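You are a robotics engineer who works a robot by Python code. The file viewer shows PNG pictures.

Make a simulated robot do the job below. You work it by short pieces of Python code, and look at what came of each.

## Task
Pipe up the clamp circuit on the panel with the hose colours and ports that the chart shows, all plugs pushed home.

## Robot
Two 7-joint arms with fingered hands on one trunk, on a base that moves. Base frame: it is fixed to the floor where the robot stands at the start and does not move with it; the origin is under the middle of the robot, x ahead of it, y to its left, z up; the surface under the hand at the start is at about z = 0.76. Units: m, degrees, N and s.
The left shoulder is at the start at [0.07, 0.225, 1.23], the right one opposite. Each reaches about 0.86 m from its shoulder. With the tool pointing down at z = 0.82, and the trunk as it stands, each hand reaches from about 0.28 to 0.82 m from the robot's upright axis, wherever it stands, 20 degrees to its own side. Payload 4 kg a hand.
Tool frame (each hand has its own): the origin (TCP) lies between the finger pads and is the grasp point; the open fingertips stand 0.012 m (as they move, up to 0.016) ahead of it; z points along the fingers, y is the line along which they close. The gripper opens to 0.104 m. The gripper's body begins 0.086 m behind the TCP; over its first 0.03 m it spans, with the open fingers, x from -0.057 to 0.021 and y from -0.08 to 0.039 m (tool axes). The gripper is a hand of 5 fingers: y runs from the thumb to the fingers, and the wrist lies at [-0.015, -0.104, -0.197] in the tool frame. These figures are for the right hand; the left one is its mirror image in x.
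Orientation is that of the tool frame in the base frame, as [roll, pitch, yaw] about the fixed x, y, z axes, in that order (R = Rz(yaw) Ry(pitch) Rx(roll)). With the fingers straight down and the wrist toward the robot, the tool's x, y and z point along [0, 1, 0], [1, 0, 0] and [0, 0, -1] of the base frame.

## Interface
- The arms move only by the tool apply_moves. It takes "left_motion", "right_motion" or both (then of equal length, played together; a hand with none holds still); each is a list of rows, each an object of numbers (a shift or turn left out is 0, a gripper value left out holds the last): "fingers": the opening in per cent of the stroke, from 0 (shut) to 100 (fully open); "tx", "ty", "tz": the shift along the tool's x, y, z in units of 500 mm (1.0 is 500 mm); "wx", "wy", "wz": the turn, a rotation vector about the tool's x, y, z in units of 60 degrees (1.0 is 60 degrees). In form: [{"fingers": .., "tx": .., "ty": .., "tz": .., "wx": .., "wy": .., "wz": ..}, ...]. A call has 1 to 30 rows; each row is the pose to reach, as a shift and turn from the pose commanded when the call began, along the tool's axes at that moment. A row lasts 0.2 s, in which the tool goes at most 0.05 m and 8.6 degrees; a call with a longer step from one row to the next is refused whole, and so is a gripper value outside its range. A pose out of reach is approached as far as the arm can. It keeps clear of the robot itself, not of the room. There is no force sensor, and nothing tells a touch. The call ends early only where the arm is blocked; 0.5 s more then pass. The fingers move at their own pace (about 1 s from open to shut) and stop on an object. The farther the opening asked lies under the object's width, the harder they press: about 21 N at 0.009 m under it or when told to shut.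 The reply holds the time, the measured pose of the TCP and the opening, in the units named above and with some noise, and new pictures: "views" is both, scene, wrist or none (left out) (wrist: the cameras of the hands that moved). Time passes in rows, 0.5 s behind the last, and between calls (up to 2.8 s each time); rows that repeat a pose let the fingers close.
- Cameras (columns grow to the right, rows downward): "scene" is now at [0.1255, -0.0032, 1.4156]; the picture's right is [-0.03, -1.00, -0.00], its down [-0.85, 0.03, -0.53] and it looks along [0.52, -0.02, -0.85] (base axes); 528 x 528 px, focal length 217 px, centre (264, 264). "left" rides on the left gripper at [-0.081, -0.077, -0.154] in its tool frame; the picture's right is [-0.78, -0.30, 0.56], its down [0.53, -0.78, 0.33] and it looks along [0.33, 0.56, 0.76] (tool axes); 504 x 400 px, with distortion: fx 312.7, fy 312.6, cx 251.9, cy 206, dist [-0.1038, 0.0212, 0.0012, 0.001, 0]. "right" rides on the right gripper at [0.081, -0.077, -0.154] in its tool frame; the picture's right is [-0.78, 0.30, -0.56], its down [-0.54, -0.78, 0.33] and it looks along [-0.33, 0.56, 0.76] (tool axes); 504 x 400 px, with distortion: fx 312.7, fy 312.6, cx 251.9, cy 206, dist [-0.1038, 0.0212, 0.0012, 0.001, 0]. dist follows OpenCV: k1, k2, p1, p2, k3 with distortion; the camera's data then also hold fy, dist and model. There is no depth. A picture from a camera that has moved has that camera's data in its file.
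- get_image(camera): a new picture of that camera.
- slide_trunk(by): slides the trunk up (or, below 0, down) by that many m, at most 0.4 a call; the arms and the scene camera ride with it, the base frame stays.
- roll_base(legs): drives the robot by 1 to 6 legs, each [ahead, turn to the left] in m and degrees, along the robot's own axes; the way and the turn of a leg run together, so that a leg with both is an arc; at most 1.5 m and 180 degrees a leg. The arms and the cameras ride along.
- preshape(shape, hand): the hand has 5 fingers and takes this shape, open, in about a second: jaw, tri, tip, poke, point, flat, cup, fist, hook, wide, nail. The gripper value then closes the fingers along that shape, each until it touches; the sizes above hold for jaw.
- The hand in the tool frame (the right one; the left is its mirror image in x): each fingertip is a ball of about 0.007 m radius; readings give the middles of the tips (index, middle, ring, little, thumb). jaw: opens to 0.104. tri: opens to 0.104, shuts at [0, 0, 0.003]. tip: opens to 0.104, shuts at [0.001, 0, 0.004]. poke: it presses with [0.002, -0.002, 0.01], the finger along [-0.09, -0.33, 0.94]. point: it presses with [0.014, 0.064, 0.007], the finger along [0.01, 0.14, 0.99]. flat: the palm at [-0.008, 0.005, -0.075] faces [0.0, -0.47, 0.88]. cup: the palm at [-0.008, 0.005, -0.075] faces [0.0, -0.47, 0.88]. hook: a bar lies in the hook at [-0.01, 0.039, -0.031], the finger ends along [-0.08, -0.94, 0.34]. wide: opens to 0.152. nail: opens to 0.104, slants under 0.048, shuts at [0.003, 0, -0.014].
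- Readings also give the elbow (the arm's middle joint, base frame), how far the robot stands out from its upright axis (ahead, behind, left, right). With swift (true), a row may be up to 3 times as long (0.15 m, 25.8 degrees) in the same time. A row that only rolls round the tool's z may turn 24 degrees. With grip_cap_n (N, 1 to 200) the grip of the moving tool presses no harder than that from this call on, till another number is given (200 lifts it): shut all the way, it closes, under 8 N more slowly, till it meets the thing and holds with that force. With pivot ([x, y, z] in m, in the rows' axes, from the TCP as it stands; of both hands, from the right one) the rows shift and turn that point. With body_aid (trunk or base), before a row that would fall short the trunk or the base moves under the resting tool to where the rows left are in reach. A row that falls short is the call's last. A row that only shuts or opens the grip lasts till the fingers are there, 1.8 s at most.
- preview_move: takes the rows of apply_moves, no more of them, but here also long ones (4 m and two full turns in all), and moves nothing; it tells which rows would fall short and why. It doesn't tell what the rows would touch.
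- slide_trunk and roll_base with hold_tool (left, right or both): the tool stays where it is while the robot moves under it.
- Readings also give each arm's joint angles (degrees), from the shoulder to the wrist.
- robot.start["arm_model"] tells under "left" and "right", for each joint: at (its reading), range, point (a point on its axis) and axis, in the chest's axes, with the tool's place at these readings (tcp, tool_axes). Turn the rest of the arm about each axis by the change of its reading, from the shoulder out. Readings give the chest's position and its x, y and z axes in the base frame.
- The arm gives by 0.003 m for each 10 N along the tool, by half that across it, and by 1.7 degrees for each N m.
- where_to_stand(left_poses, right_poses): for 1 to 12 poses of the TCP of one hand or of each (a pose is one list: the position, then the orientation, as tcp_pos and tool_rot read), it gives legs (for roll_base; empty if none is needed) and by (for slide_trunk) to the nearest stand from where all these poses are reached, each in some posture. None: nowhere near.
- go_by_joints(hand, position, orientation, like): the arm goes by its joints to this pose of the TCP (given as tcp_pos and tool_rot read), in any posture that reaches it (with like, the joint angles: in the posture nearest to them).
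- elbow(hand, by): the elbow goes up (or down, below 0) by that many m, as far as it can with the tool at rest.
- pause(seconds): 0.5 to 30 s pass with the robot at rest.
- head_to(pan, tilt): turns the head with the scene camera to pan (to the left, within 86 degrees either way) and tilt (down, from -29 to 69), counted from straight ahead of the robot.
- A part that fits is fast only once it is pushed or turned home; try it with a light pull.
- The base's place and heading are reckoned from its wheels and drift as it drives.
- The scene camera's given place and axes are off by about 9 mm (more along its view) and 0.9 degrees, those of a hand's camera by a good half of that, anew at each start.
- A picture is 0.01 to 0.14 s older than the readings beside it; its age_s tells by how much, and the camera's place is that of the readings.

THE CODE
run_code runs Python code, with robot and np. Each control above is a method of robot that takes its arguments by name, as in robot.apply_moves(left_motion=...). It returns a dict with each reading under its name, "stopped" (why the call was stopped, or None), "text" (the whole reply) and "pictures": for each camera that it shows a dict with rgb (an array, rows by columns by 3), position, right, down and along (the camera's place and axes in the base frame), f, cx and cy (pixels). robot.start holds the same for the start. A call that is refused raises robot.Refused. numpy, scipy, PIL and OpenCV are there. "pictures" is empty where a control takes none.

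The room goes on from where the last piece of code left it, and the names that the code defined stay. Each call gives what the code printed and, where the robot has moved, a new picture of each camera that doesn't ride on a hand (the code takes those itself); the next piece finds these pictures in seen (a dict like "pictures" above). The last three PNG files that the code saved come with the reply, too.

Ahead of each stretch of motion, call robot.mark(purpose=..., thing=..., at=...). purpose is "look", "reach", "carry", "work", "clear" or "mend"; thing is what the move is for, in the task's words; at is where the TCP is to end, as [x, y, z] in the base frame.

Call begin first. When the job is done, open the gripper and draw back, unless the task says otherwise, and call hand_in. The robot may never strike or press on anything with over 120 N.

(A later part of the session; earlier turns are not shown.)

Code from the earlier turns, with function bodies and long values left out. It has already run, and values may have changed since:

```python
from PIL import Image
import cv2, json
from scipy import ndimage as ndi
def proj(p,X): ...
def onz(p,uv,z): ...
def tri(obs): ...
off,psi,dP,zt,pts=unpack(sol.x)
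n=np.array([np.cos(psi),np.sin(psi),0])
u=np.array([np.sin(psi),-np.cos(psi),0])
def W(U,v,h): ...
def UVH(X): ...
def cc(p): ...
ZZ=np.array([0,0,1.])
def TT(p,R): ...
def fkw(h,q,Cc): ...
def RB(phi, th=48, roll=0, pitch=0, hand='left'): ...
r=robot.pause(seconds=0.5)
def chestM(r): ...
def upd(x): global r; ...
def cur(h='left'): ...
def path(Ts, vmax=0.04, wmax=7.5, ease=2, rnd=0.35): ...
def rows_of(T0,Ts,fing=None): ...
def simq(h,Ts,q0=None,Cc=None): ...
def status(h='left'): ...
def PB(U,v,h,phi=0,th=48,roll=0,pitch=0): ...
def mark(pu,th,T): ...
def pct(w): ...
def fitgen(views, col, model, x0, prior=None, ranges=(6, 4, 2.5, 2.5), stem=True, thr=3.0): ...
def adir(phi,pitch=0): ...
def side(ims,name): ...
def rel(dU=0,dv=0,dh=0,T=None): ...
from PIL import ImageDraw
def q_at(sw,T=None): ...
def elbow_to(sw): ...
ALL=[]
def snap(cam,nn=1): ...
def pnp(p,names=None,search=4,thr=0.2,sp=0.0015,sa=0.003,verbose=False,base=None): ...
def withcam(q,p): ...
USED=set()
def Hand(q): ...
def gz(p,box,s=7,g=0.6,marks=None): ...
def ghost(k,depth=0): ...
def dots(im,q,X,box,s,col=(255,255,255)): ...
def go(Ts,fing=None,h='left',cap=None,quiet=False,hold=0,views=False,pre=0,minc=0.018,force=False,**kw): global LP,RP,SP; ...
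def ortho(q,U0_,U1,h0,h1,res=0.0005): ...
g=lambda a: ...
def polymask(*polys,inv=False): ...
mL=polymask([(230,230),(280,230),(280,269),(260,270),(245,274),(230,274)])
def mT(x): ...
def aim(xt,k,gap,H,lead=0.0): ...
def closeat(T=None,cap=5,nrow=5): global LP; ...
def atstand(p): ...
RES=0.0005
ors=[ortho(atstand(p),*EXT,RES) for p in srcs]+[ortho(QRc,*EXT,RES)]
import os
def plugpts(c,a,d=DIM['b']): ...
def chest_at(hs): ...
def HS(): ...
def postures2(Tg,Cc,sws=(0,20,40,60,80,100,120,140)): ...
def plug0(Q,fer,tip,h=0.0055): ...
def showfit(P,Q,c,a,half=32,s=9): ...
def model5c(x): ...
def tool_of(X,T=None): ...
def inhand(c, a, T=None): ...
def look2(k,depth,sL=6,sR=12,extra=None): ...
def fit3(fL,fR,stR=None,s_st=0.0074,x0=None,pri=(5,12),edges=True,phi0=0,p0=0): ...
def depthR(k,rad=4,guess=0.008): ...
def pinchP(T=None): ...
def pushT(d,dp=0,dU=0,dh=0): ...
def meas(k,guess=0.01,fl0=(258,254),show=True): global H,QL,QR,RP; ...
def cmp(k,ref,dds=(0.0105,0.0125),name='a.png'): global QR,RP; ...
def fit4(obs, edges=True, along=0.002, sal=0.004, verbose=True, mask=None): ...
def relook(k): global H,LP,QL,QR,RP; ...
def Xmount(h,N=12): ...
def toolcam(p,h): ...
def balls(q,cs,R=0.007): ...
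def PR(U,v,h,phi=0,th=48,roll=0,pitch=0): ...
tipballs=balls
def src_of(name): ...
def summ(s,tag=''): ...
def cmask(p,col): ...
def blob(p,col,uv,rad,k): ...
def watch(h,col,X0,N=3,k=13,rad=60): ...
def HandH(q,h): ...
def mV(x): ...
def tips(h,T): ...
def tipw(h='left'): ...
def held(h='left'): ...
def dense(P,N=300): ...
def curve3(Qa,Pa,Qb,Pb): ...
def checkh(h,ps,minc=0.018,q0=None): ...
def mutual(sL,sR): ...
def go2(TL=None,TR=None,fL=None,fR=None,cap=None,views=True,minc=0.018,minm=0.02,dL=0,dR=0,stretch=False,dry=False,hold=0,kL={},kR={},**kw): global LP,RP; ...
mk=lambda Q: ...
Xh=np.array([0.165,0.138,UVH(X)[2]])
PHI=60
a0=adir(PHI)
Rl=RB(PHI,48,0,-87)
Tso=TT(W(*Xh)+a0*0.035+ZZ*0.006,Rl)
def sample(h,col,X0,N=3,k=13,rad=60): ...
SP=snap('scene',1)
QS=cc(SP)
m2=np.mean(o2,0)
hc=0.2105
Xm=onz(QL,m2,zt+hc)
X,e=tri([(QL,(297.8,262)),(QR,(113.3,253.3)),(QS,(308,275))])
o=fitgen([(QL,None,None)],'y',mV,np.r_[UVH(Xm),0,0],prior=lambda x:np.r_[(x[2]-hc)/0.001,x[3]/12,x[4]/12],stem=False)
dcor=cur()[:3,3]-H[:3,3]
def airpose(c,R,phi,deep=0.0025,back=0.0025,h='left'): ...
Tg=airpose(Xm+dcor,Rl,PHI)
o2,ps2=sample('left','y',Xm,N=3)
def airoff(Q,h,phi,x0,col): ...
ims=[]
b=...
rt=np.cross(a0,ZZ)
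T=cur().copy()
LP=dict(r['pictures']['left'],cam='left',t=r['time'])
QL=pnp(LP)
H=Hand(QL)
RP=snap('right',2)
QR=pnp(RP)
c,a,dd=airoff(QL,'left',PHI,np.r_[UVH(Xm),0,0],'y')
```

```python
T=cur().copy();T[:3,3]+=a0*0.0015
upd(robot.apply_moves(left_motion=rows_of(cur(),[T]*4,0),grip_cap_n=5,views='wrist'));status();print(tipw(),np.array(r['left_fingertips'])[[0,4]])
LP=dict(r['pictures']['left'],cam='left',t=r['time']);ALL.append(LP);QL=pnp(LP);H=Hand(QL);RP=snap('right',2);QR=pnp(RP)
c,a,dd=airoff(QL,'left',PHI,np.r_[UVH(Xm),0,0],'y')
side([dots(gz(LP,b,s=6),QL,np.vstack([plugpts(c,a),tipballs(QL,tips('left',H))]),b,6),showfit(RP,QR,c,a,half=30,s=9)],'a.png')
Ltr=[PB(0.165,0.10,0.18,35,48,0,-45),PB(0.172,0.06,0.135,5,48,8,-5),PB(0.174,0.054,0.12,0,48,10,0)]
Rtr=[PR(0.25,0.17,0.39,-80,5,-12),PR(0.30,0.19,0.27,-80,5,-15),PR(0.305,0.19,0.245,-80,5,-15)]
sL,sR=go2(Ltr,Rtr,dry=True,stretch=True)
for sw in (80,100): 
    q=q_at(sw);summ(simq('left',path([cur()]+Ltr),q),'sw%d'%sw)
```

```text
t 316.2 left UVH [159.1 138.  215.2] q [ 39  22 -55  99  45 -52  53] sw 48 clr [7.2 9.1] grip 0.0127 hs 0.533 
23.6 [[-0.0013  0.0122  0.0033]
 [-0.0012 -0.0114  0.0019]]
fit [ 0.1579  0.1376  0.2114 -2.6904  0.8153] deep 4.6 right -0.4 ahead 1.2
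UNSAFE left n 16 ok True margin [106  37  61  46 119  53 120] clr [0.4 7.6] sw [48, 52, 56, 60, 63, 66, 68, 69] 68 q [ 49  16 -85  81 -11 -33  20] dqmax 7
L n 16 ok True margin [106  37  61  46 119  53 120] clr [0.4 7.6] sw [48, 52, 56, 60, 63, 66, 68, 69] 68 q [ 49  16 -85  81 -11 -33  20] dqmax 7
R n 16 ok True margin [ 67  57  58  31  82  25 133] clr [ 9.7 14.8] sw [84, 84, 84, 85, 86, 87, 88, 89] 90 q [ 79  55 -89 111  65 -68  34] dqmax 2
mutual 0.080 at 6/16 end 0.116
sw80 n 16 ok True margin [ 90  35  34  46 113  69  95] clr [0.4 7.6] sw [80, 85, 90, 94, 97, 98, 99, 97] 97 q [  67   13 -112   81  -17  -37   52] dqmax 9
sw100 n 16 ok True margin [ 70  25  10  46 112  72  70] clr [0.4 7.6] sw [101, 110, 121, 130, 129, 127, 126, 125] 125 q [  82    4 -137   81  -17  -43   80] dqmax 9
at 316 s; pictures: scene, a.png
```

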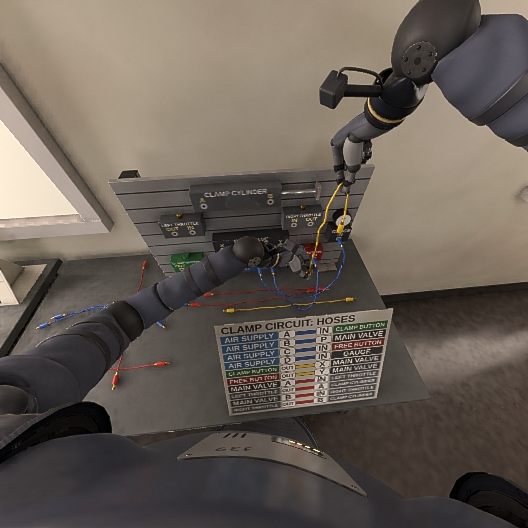

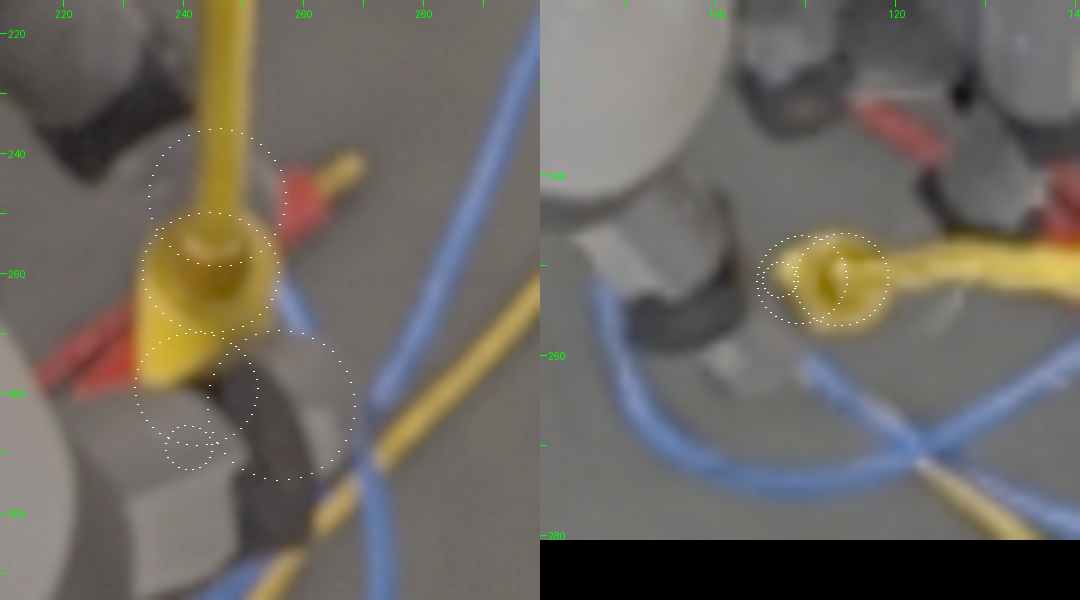

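```python
Ltr=[PB(0.165,0.105,0.185,22,48,0,-62),PB(0.172,0.064,0.145,3,48,5,-25),PB(0.174,0.054,0.116,0,48,12,2)]
Rtr=[PR(0.235,0.15,0.43,-80,5,-12),PR(0.29,0.18,0.31,-80,5,-15),PR(0.305,0.19,0.235,-80,5,-15)]
sL,sR=go2(Ltr,Rtr,dry=True,stretch=True,wmax=7)
Cc=chestM(r)
for a_,b_ in list(zip(sL,sR))[::2]:
    A=fkw('left',a_[0],Cc)[0];B=fkw('right',b_[0],Cc)[0];aa=A[:3,0]*0.669+A[:3,2]*0.743;f_=A[:3,3]-aa*0.02;d_=B[:3,3]-f_
    print(np.round(UVH(A[:3,3])*1000),np.round(UVH(B[:3,3])*1000),'dist %.3f angle %.0f'%(np.linalg.norm(d_),np.degrees(np.arccos(-aa@d_/np.linalg.norm(d_)))))
```

```text
UNSAFE left n 19 ok True margin [103  37  70  46  96  59 121] clr [-0.6  4.3] sw [49, 53, 56, 59, 61, 63, 65, 64, 56, 51] 51 q [ 37  14 -69  80 -13 -28   4] dqmax 12
L n 19 ok True margin [103  37  70  46  96  59 121] clr [-0.6  4.3] sw [49, 53, 56, 59, 61, 63, 65, 64, 56, 51] 51 q [ 37  14 -69  80 -13 -28   4] dqmax 12
R n 19 ok True margin [ 67  57  57  33  82  25 134] clr [ 9.2 14.1] sw [84, 84, 84, 84, 85, 86, 87, 88, 89, 90] 90 q [ 78  55 -90 111  64 -67  34] dqmax 2
mutual 0.102 at 4/19 end 0.115
[159. 136. 214.] [196. 128. 483.] dist 0.252 angle 7
[161. 128. 206.] [207. 134. 468.] dist 0.246 angle 9
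[163. 119. 198.] [224. 144. 442.] dist 0.234 angle 12
[164. 109. 189.] [243. 154. 411.] dist 0.221 angle 16
[166.  97. 177.] [259. 163. 378.] dist 0.213 angle 23
[169.  83. 164.] [274. 171. 344.] dist 0.210 angle 31
[171.  70. 150.] [287. 179. 310.] dist 0.209 angle 39
[173.  61. 137.] [297. 185. 274.] dist 0.208 angle 47
[174.  56. 123.] [302. 188. 248.] dist 0.211 angle 55
[174.  54. 116.] [305. 190. 235.] dist 0.212 angle 58
at 316 s; pictures: none, as the robot has not moved
```

```python
mark('carry','yellow hose plug to FREE BUTTON OUT',Ltr[-1])
elbow_to(76)
Rtr=[PR(0.24,0.15,0.435,-80,5,-12),PR(0.305,0.185,0.31,-80,5,-15),PR(0.325,0.195,0.225,-80,5,-15)]
go2(Ltr,Rtr,stretch=True,wmax=7)
relook('FO')
side([Image.fromarray(g(LP['rgb'])).resize((756,600)),Image.fromarray(g(RP['rgb'])).resize((756,600))],'b.png')
side(look2('FO',-0.02),'a.png')
```

```text
t 317.4 left UVH [159.2 138.  215. ] q [ 61  30 -84  99  46 -35  76] sw 77 clr [11.4  9.1] grip 0.0127 hs 0.533 
t 321.9 left UVH [172.4  54.7 114.8] q [ 50  16 -90  80 -20 -33  30] sw 72 clr [2.5 9.4] grip 0.0127 hs 0.533 
   err [-1.6  0.7 -1.2] tipw 23.6
t 321.9 right UVH [323.  194.8 224.7] q [ 77  58 -90 110  64 -65  32] sw 91 clr [ 8.1 16.4] grip 0.0 hs 0.533 
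   err [-2.  -0.2 -0.3] tipw 6.4
hand [173.8  54.5 115.7] pinch [174.7  53.3 113.2] [] tipw 23.6
at 322 s; pictures: scene, b.png, a.png
```

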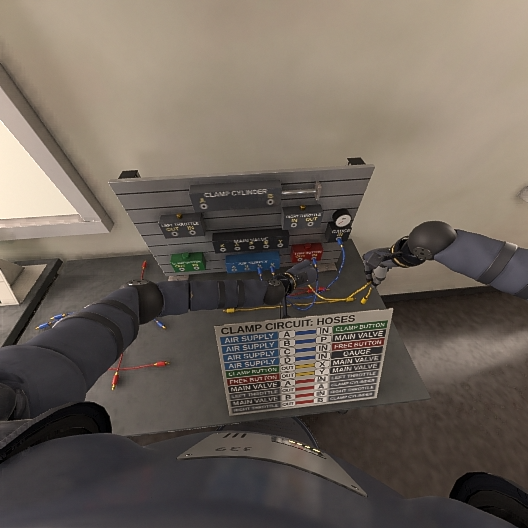

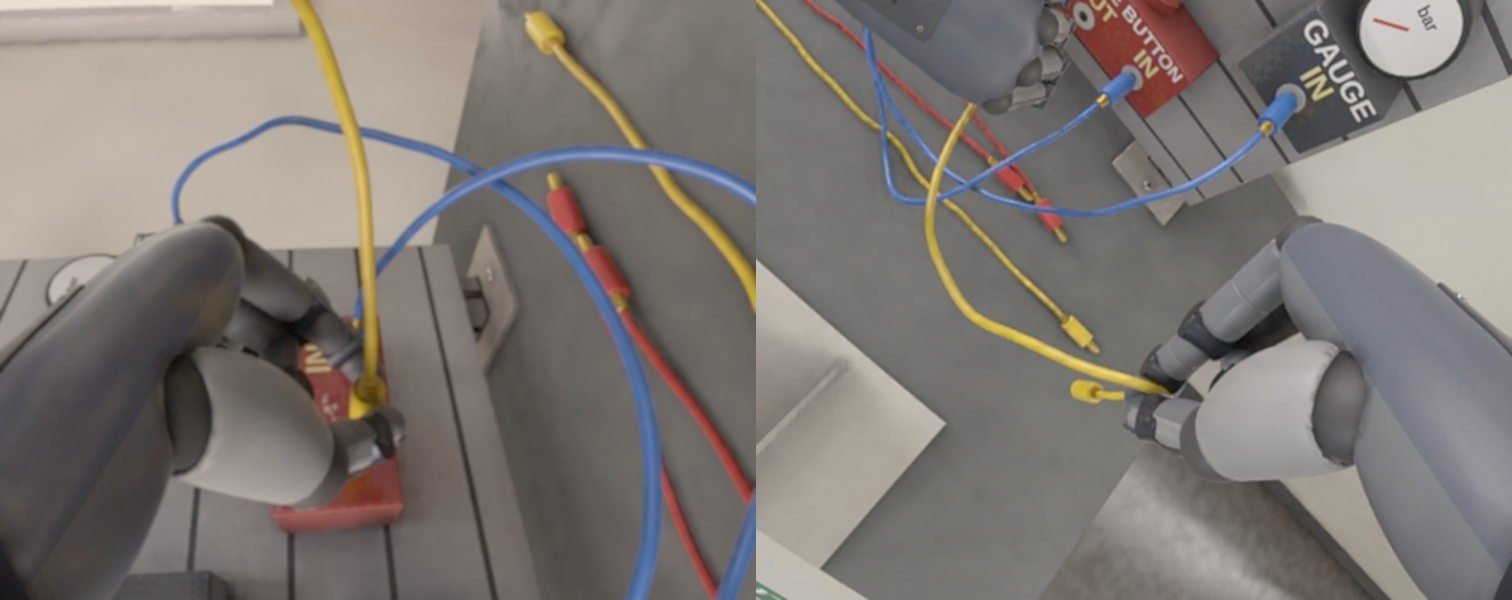

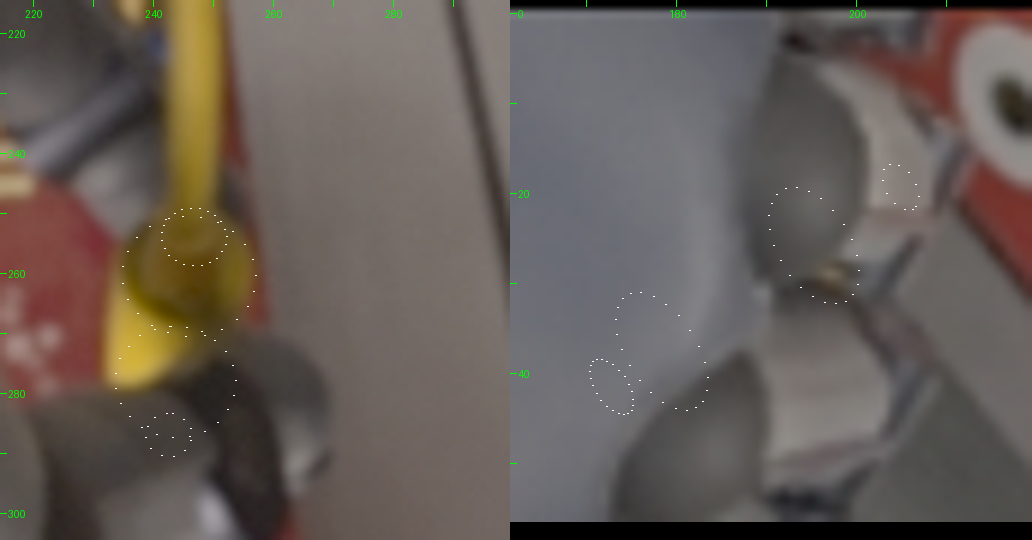

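```python
box=(0.13,0.27,0.08,0.18)
QL=cc(LP);o1=ortho(QL,*box,0.00025)
Pref=[p for p in ALL if p['cam']=='right' and abs(p['t']-229.7)<0.3][-1];USED_=set(USED);Qref=pnp(Pref);o2=ortho(Qref,*box,0.00025)
Pref2=[p for p in ALL if p['cam']=='left' and abs(p['t']-278.9)<0.3][-1];o3=ortho(pnp(Pref2),*box,0.00025)
def crop_ors(i,box,f=2): return cv2.resize(ors[i][int(round((0.46-box[3])/RES)):int(round((0.46-box[2])/RES)),int(round((box[0]+.33)/RES)):int(round((box[1]+.33)/RES))],None,fx=f,fy=f,interpolation=cv2.INTER_CUBIC)
def ruled(o,box,res=0.00025,step=0.01):
    im=Image.fromarray(g(o));D=ImageDraw.Draw(im)
    for U_ in np.arange(np.ceil(box[0]/step)*step,box[1],step): x=(U_-box[0])/res;D.line([(x,0),(x,8)],fill=(0,255,0));D.text((x-8,9),'%d'%round(U_*1000),fill=(0,255,0))
    for h_ in np.arange(np.ceil(box[2]/step)*step,box[3],step): y=(box[3]-h_)/res;D.line([(0,y),(8,y)],fill=(0,255,0));D.text((9,y-5),'%d'%round(h_*1000),fill=(0,255,0))
    return im
side([ruled(o1,box),ruled(crop_ors(3,box),box),ruled(o3,box)],'a.png')
```

```text
at 322 s; pictures: a.png
```

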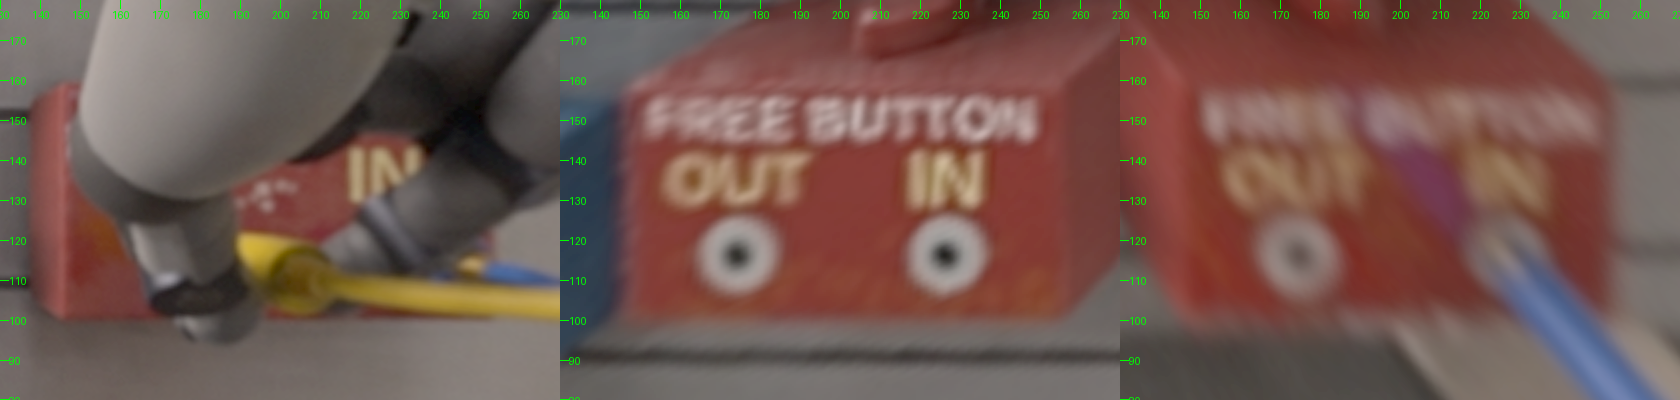

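```python
QL=dict(cc(LP));QL['position']=np.array(QL['position'])-ZZ*0.0006;H=Hand(QL)
Pg=[p for p in ALL if p['cam']=='left' and abs(p['t']-316.2)<0.2][-1];Qg=pnp(Pg);Hg=Hand(Qg)
Pr=[p for p in ALL if p['cam']=='right' and abs(p['t']-316.2)<0.2][-1];Qr=pnp(Pr)
o=fitgen([(Qg,mL,None)],'y',mV,np.r_[0.158,0.1376,0.2114,0,0],prior=lambda x:np.r_[(x[2]-0.211)/0.0012,x[3]/3,x[4]/3],stem=False);cg,ag,_=mV(o[0]);print(o[0])
cI=(cg-Hg[:3,3])@Hg[:3,:3];aI=ag@Hg[:3,:3];print('in hand',np.round(cI*1000,1),aI.round(3),'th',np.degrees(np.arctan2(aI[2],aI[0])))
def tipx(c,a):
    t=UVH(c+a*(0.0245/2+0.0148));return np.r_[t,np.degrees(np.arctan2(-a@u,a@n)),np.degrees(np.arcsin(a[2]))]
def fitI(cI,aI,col,sc=0.001,sa=2.5,sp=5,obs=[],Q=None,Hh=None,h='left'):
    Q=QL if Q is None else Q;Hh=H if Hh is None else Hh
    c0=Hh[:3,3]+Hh[:3,:3]@cI;a0=Hh[:3,:3]@aI;x0=tipx(c0,a0);yH=Hh[:3,1];up=np.cross(yH,a0)
    def pr(x):
        c,a,d=mT(x);t=W(*x[:3]);return np.r_[np.concatenate([(proj(q,t-a*s)-np.array(uv))/sg for q,s,uv,sg in obs]) if obs else [],(c-c0)/sc,np.degrees((a-a0)@yH)/sa,np.degrees((a-a0)@up)/sp]
    o=fitgen([(Q,mL if h=='left' else mL[:,::-1],None)],col,mT,x0,ranges=(4,3,2,2),prior=pr,stem=False)
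    print('prior',np.round(x0[:3]*1000,1),x0[3:].round(1),'fit',np.round(o[0][:3]*1000,1),o[0][3:].round(1),'rms %.2f'%o[2]);return x0,o[0]
x0,xt=fitI(cI,aI,'y');c,a,d=mT(xt);b=(215,225,285,300)
side([dots(gz(LP,b,s=9),QL,plugpts(c,a),b,9),dots(gz(Pg,b,s=9),Qg,plugpts(cg,ag),b,9)],'a.png');os.remove('t.png');print(np.round(UVH(pts['FO'])*1000,1))
```

```text
[ 0.158   0.1375  0.212  -0.5259 -0.8186]
in hand [ 3.9 -0.7  1.3] [0.645 0.001 0.764] th 49.838487147296746
prior [172.9  23.9 117.1] [-0.4  0. ] fit [172.6  24.4 117.1] [-0.8  0.3] rms 0.55
[174.3   0.  116.5]
at 322 s; pictures: a.png
```

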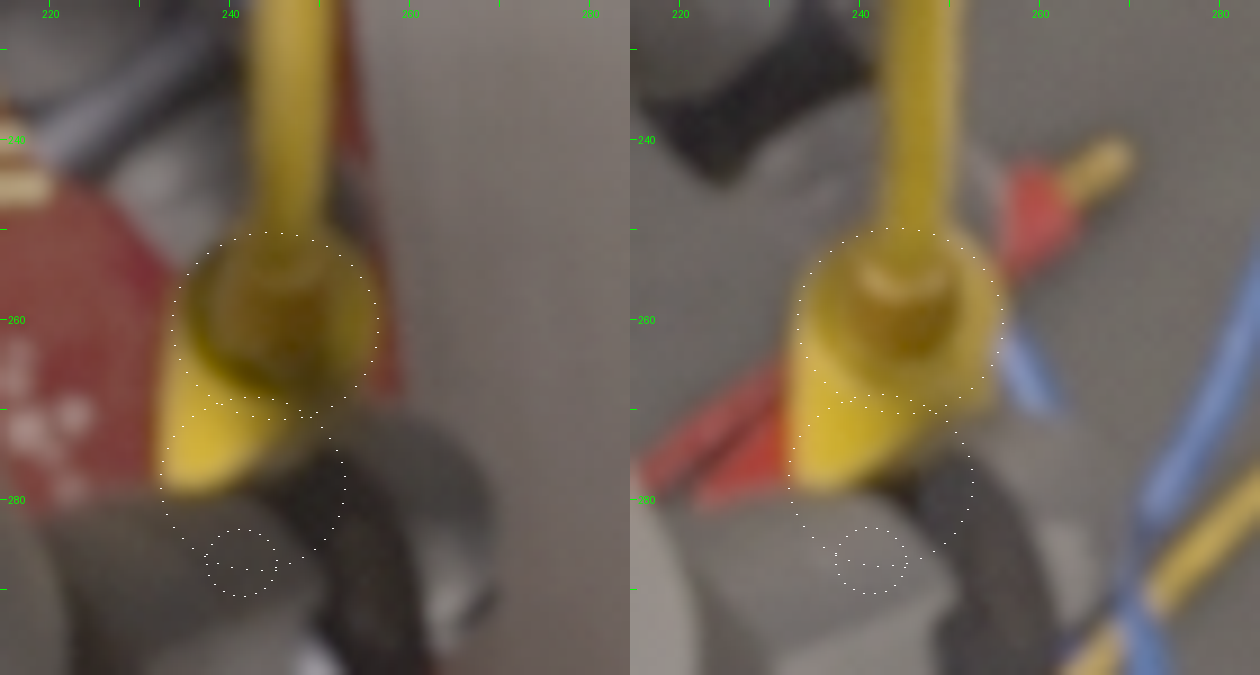

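```python
handL=polymask([(0,400),(0,255),(60,190),(110,148),(150,138),(168,150),(200,180),(232,208),(256,232),(274,250),(274,300),(240,318),(205,342),(150,338),(118,322),(70,400)])
def locflat(P,box,ref,col,res=0.0005,base=None,srch=0.005,verbose=True,h='left'):
    Q=cc(P) if base is None else base;hm=handL if h=='left' else handL[:,::-1]
    bad=ndi.binary_dilation(hm,iterations=3)
    if col is not None: bad=bad|ndi.binary_dilation(ndi.binary_opening(cmask(P,col),iterations=2),iterations=5)
    o=ortho(Q,*box,res).astype(float);Mq=dict(Q);Mq['rgb']=np.repeat((~bad).astype(np.uint8)[...,None]*255,3,2);M=ortho(Mq,*box,res)[...,0]>250
    def ft(a,M):
        a=np.log(a+12);Mf=M[...,None]*1.;G=lambda x,s:ndi.gaussian_filter(x,(s,s,0));return G(a*Mf,1.2)/(G(Mf,1.2)+1e-6)-G(a*Mf,4)/(G(Mf,4)+1e-6)
    ref=ref[:o.shape[0],:o.shape[1]].astype(float);o=o[:ref.shape[0],:ref.shape[1]];M=M[:ref.shape[0],:ref.shape[1]]
    A=ft(o,M);B=ft(ref,np.ones_like(M));M=ndi.binary_erosion(M,iterations=2)
    def sc(d):
        Bs=ndi.shift(B,(d[1],d[0],0),order=1,mode='nearest');a=A[M].ravel();b_=Bs[M].ravel();return -(a@b_)/np.sqrt((a@a)*(b_@b_)+1e-12)
    k=int(srch/res);gr=[(sc((i,j)),i,j) for i in range(-k,k+1,2) for j in range(-k,k+1,2)];_,i,j=min(gr)
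    from scipy.optimize import minimize
    m=minimize(sc,[i,j],method='Nelder-Mead',options=dict(xatol=0.05,fatol=1e-5,initial_simplex=np.array([[i,j],[i+1,j],[i,j+1]],float)))
    dU,dh=-m.x[0]*res,m.x[1]*res;Q2=dict(Q);Q2['position']=np.array(Q['position'])+u*dU+ZZ*dh
    if verbose: print('locflat dU %.1f dh %.1f ncc %.2f px %d'%(dU*1000,dh*1000,-m.fun,M.sum()))
    return Q2
boxF=(0.143,0.258,0.096,0.161);refF=crop_ors(3,boxF,1)
Q_=locflat(LP,boxF,refF,None)
refL=ortho(QL,*boxF,0.0005)
T=aim(xt,'FO',0.0035,H)
go([T],views=True,vmax=0.008,wmax=4)
LP=snap('left',2);QL=locflat(LP,boxF,refF,None);H=Hand(QL);x0,xt=fitI(cI,aI,'y')
RP=snap('right',2);QR=cc(RP)
side([ruled(ortho(QL,*box,0.00025),box),ruled(crop_ors(3,box),box)],'b.png');side(look2('FO',-0.0035),'a.png')
```

```text
locflat dU 2.6 dh 0.7 ncc 0.45 px 2691
t 323.2 left UVH [175.9  34.4 114.6] q [ 52  15 -89  76 -18 -30  30] sw 73 clr [3.6 7.3] grip 0.0104 hs 0.533 
   err [1.3 0.6 0.2] tips [ -1.3  12.1   3.7  -1.2 -11.1   2.8]
locflat dU 5.2 dh 1.0 ncc 0.44 px 3556
prior [179.8   3.6 118.6] [ 0.  -0.3] fit [179.4   4.3 118.1] [-0.2 -0.8] rms 0.36
at 323 s; pictures: scene, b.png, a.png
```

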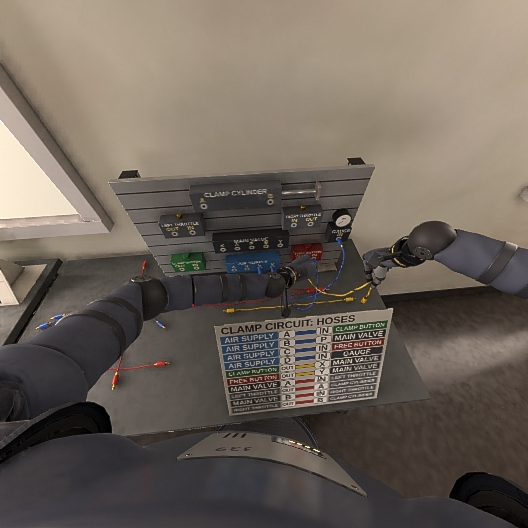

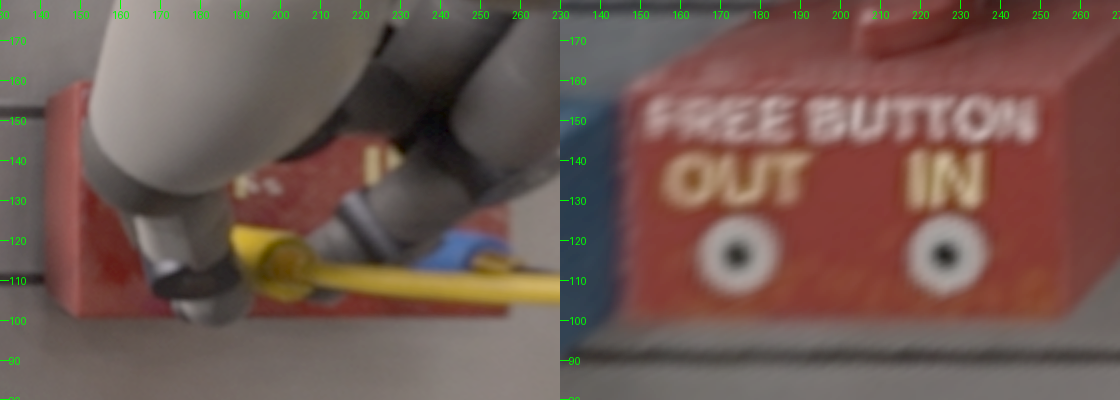

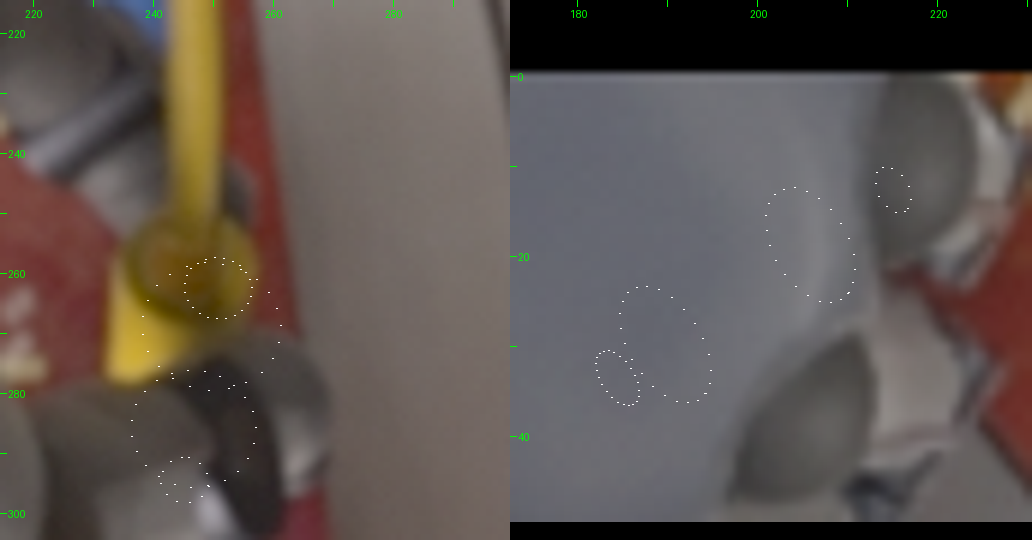

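```python
def shiftQ(P,dU,dh,dv=0):
    Q=dict(cc(P));Q['position']=np.array(Q['position'])+u*dU+ZZ*dh-n*dv;return Q
QL=shiftQ(LP,0.0018,-0.0002);H=Hand(QL);x0,xt=fitI(cI,aI,'y')
RECT={'F':(0.1467,0.254,0.1000,0.1585)}
def rectview(Q,blk,res=0.0002,mg=0.012):
    R_=RECT[blk];box=(R_[0]-mg,R_[1]+mg,R_[2]-mg,R_[3]+mg);im=ruled(ortho(Q,*box,res),box,res);D=ImageDraw.Draw(im)
    for k_ in range(0,im.height,6):
        for U_ in R_[:2]: D.point(((U_-box[0])/res,k_),fill=(0,255,0))
    for k_ in range(0,im.width,6):
        for h_ in R_[2:]: D.point((k_,(box[3]-h_)/res),fill=(0,255,0))
    return im
mark('work','push yellow plug into FREE BUTTON OUT',rel(0,-0.016,0))
dU=0.1743-xt[0];dh=0.1165-xt[2];print(dU,dh)
go([rel(dU,-0.002,dh),rel(dU,-0.0125,dh)],views=True,vmax=0.004,rnd=0.1)
LP=snap('left',2);QL=shiftQ(LP,0.001,-0.0003);H=Hand(QL);x0,xt=fitI(cI,aI,'y')
side([rectview(QL,'F'),dots(gz(LP,b,s=7),QL,ghost('FO',0.006),b,7)],'a.png');os.remove('t.png');print(tipw())
```

```text
prior [176.4   3.6 117.5] [ 0.  -0.3] fit [176.1   4.3 116.9] [-0.2 -0.8] rms 0.36
-0.001753802635982904 -0.00043072501907646943
t 324.8 left UVH [174.9  25.9 115.4] q [ 52  15 -89  74 -18 -28  30] sw 74 clr [4.1 6.2] grip 0.0117 hs 0.532 
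   err [0.8 4.  1.2] tips [ -1.5  11.1   2.5  -1.1 -10.3   1.7]
prior [175.   -7.1 117.6] [-0.  -0.6] fit [175.4  -4.6 118.1] [ 0.3 -0.7] rms 0.32
21.4
at 325 s; pictures: scene, a.png
```

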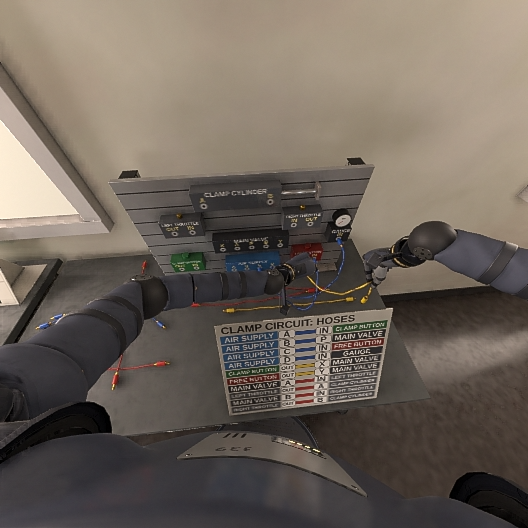

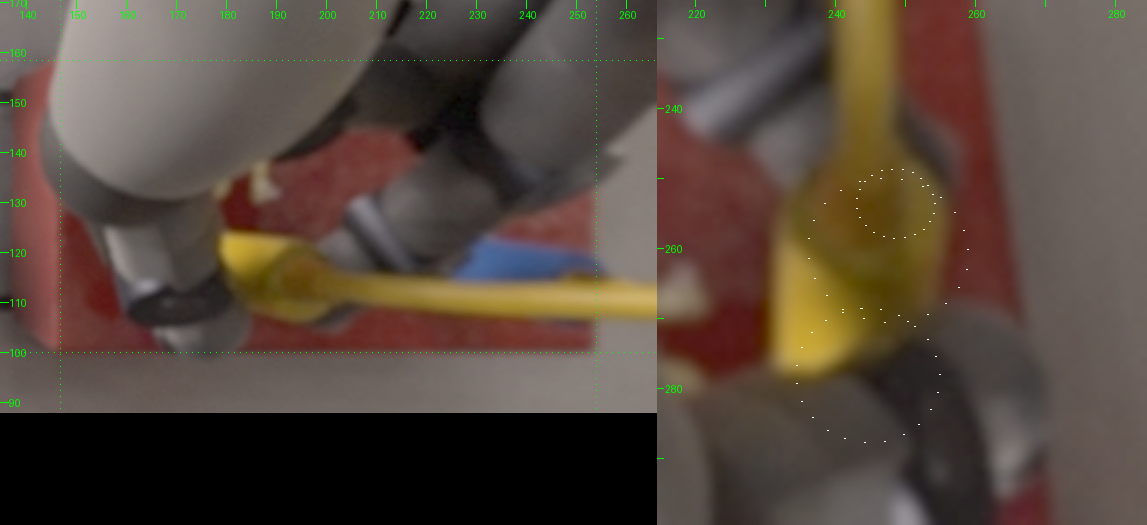

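```python
go([rel(-0.0018,0,-0.0012)],views=True,vmax=0.001)
LP=snap('left',2);QL=shiftQ(LP,0.0015,-0.0008);H=Hand(QL);x0,xt=fitI(cI,aI,'y',sc=0.002)
side([rectview(QL,'F'),dots(gz(LP,b,s=7),QL,ghost('FO',0.006),b,7)],'a.png');os.remove('t.png');print(tipw(),np.round(UVH(H[:3,3])*1000,1))
```

```text
t 326.2 left UVH [173.2  21.7 113.7] q [ 52  15 -88  74 -18 -27  30] sw 74 clr [4.2 6. ] grip 0.0096 hs 0.533 
   err [ 0.  -4.3 -0.5] tips [-0.3  9.5  2.8 -1.1 -9.7  2.4]
numpy/_core/fromnumeric.py:3860: RuntimeWarning: Mean of empty slice.
  return _methods._mean(a, axis=axis, dtype=dtype,
numpy/_core/_methods.py:144: RuntimeWarning: invalid value encountered in scalar divide
  ret = ret.dtype.type(ret / rcount)
prior [173.1 -10.5 114. ] [ 0.  -0.5] fit [173.1 -10.5 114. ] [ 0.  -0.5] rms nan
19.2 [174.2  20.  112.3]
at 326 s; pictures: scene, a.png
```

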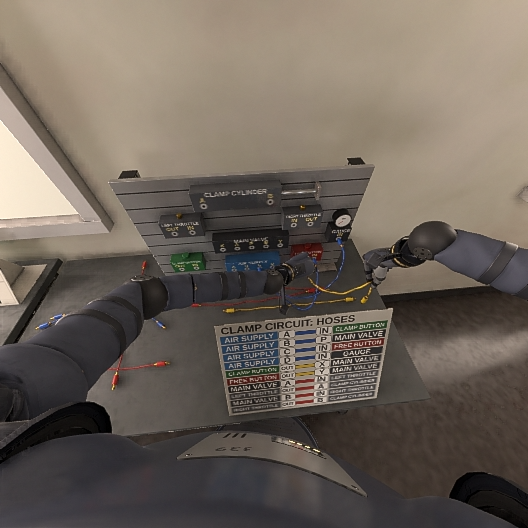

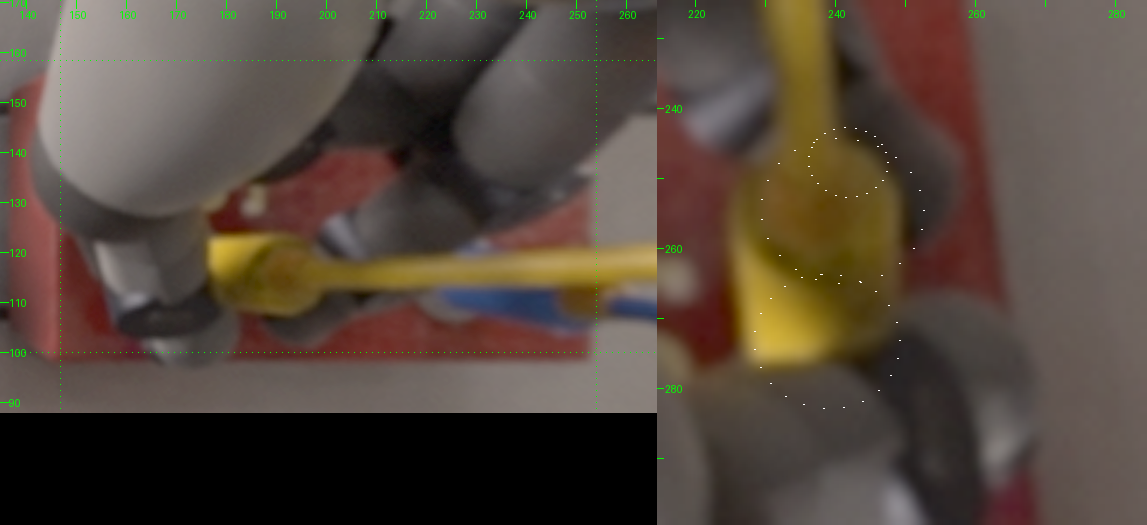

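```python
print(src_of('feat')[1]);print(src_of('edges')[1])
LP=snap('left',6);QL=shiftQ(LP,0.0022,0.0009);H=Hand(QL);print(np.round(UVH(H[:3,3])*1000,1),np.round(UVH(pinchP(H))*1000,1))
ims=[]
for dd in (0.002,0.006,0.010):
    ims.append(dots(gz(LP,b,s=8),QL,ghost('FO',dd),b,8))
side(ims,'a.png')
RP=snap('right',4);SP=snap('scene',4)
side([gz(RP,(130,0,260,110),s=6),gz(SP,(270,240,340,310),s=9)],'b.png');os.remove('t.png')
```

```text
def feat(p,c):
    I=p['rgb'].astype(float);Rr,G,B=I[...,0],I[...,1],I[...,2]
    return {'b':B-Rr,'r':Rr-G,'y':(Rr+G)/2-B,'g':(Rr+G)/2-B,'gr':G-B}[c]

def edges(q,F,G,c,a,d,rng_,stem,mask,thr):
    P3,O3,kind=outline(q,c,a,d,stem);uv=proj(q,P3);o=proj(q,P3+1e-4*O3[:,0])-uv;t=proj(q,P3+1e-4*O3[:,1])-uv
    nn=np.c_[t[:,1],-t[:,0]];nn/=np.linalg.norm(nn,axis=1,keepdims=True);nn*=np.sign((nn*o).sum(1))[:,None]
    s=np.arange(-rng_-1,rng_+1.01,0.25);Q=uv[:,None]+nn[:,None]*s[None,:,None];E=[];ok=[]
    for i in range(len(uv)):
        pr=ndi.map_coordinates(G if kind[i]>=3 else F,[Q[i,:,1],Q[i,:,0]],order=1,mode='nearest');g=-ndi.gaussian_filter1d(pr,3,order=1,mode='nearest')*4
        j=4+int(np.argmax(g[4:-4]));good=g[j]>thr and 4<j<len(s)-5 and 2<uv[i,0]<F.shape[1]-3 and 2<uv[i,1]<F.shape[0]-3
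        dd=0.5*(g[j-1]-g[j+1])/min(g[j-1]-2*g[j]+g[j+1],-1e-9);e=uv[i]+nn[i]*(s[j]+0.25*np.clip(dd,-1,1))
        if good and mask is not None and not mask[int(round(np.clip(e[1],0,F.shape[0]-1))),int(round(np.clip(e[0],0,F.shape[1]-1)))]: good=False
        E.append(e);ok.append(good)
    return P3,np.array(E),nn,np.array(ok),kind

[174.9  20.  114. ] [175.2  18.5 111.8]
at 326 s; pictures: a.png, b.png
```

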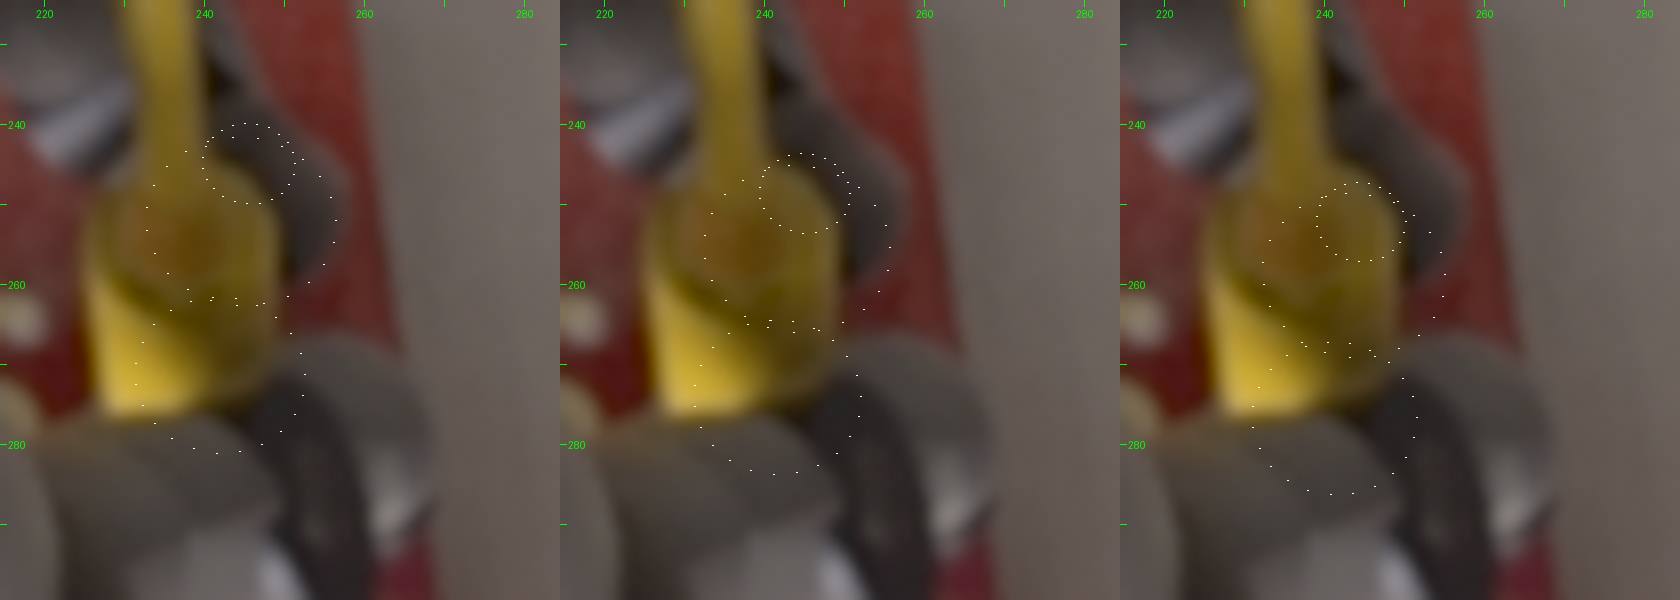

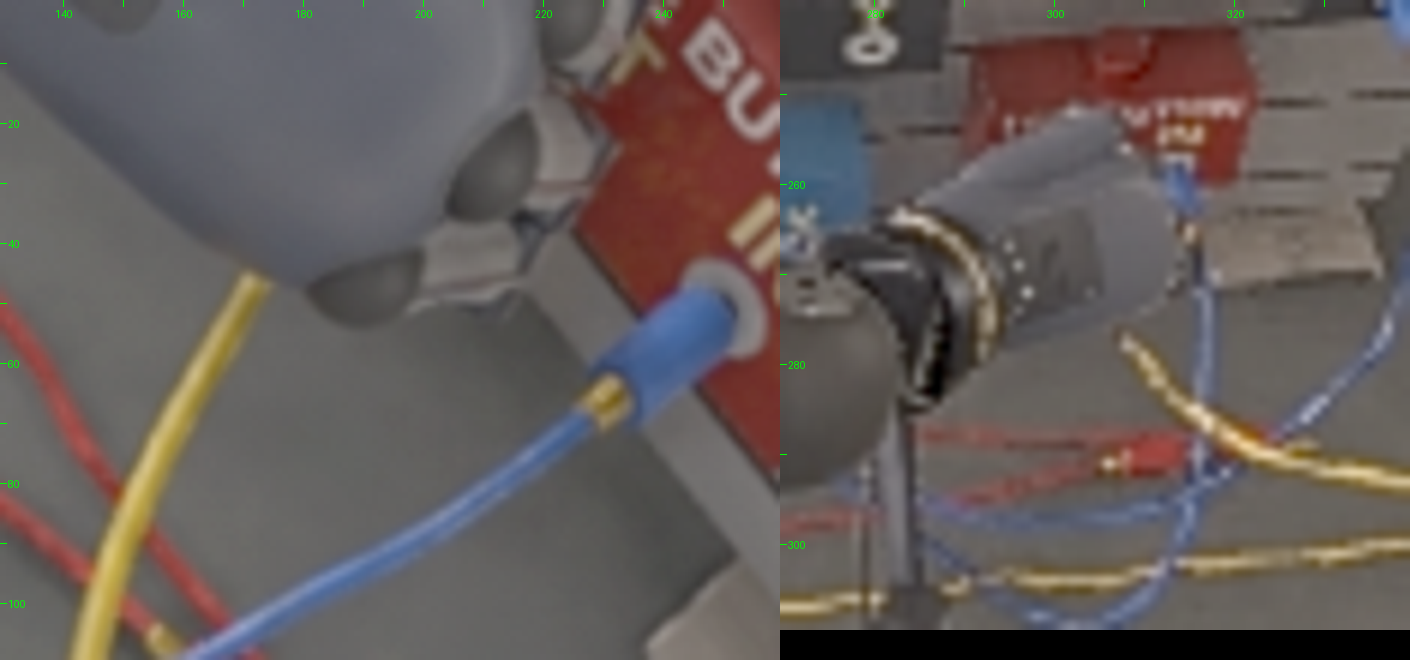

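```python
mark('mend','yellow plug in FREE BUTTON OUT, grip it on its axis',rel(0,0.005,0.004))
go([rel(-0.0005,0.0055,0.0035)],views=True,vmax=0.003,fing=pct(0.02),pre=2)
LP=snap('left',4);QL=shiftQ(LP,0.0015,0.0);H=Hand(QL);print(np.round(UVH(H[:3,3])*1000,1),np.round(UVH(pinchP(H))*1000,1))
side([rectview(QL,'F'),dots(gz(LP,b,s=8),QL,ghost('FO',0.006),b,8)],'a.png');os.remove('t.png')
```

```text
t 328.5 left UVH [172.   25.9 117. ] q [ 52  16 -89  75 -18 -29  30] sw 74 clr [4.2 6.5] grip 0.0216 hs 0.533 
   err [-0.7 -1.2 -0.2] tips [ -0.5  17.3   3.8   0.  -17.    2.4]
[174.1  26.1 117.1] [174.6  23.9 114.9]
at 329 s; pictures: scene, a.png
```

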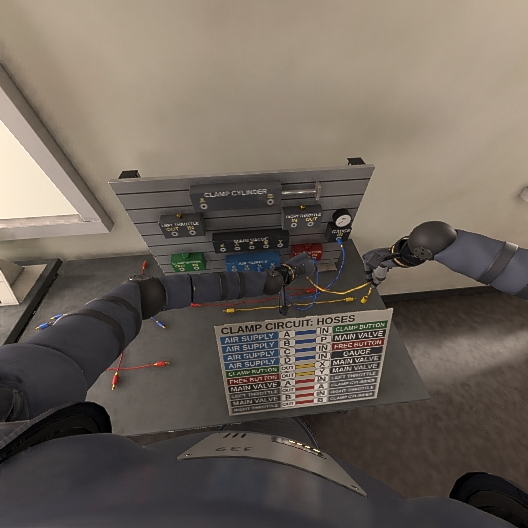

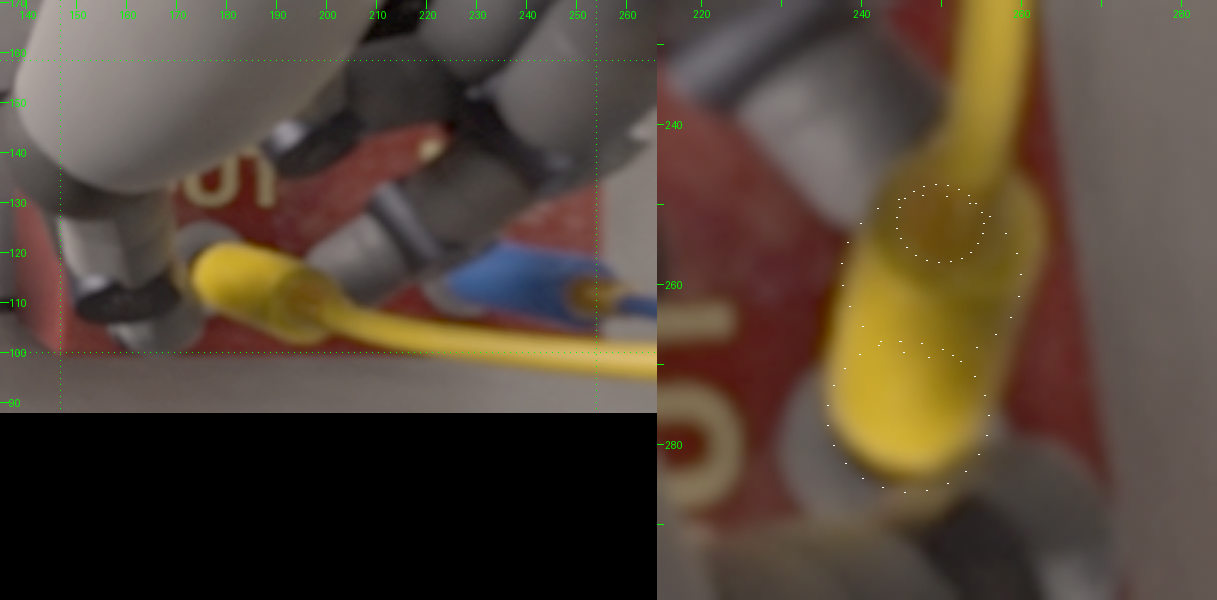

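```python
mark('work','push yellow plug home in FREE BUTTON OUT',rel(0,-0.006,0))
closeat(rel(0.0008,0,0.0006),cap=5,nrow=4);i0=gz(LP,b,s=6)
if held():
    go([rel(0,-0.013,0.0003)],views=True,vmax=0.005,cap=200,fing=0,pre=1)
LP=snap('left',4);QL=shiftQ(LP,0.001,0.0003);H=Hand(QL);print(np.round(UVH(H[:3,3])*1000,1),np.round(UVH(pinchP(H))*1000,1),tipw())
side([i0,rectview(QL,'F'),dots(gz(LP,b,s=8),QL,ghost('FO',0.0125),b,8)],'a.png');os.remove('t.png')
```

```text
t 330.3 left UVH [173.1  25.8 117.2] q [ 52  16 -89  75 -18 -29  30] sw 74 clr [4.2 6.5] grip 0.0083 hs 0.533 
tips [ -1.    9.8   2.9  -0.4 -13.4   2.8]
t 331.9 left UVH [174.4  21.5 118.5] q [ 53  15 -89  74 -17 -27  30] sw 74 clr [4.5 5.9] grip 0.0071 hs 0.533 
   err [1.3 8.6 1. ] tips [ -1.3   9.8   3.5  -2.1 -11.2   2.6]
[175.1  19.9 121.3] [175.1  18.7 117.9] 21.0
at 334 s; pictures: scene, a.png
```

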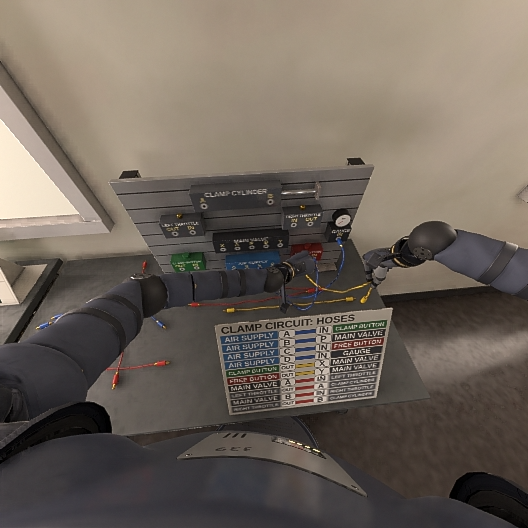

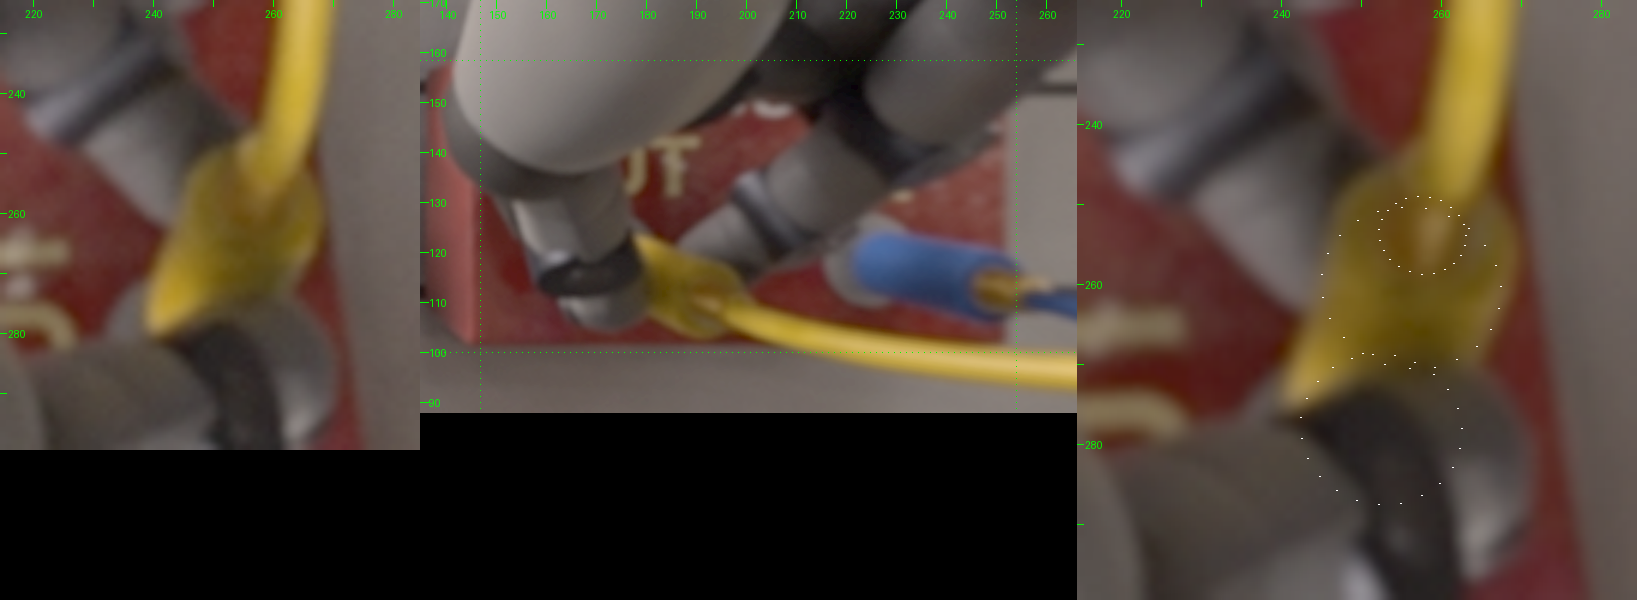

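```python
go([rel(-0.0022,0.001,0.002)],views=True,vmax=0.002,fing=0,ease=0)
QL=shiftQ(LP,0.0015,-0.0005);H=Hand(QL);print(np.round(UVH(H[:3,3])*1000,1),np.round(UVH(pinchP(H))*1000,1),tipw())
side([rectview(QL,'F'),dots(gz(LP,b,s=8),QL,ghost('FO',0.0125),b,8)],'a.png');os.remove('t.png')
```

```text
t 338.1 left UVH [173.9  21.5 118.7] q [ 53  15 -89  74 -16 -27  30] sw 74 clr [4.7 5.8] grip 0.0063 hs 0.534 
   err [ 1.7 -0.9 -1.8] tips [ -1.5  10.4   4.6  -0.2 -11.2   3. ]
[175.5  19.6 119.8] [175.8  17.3 116.6] 21.6
at 339 s; pictures: scene, a.png
```

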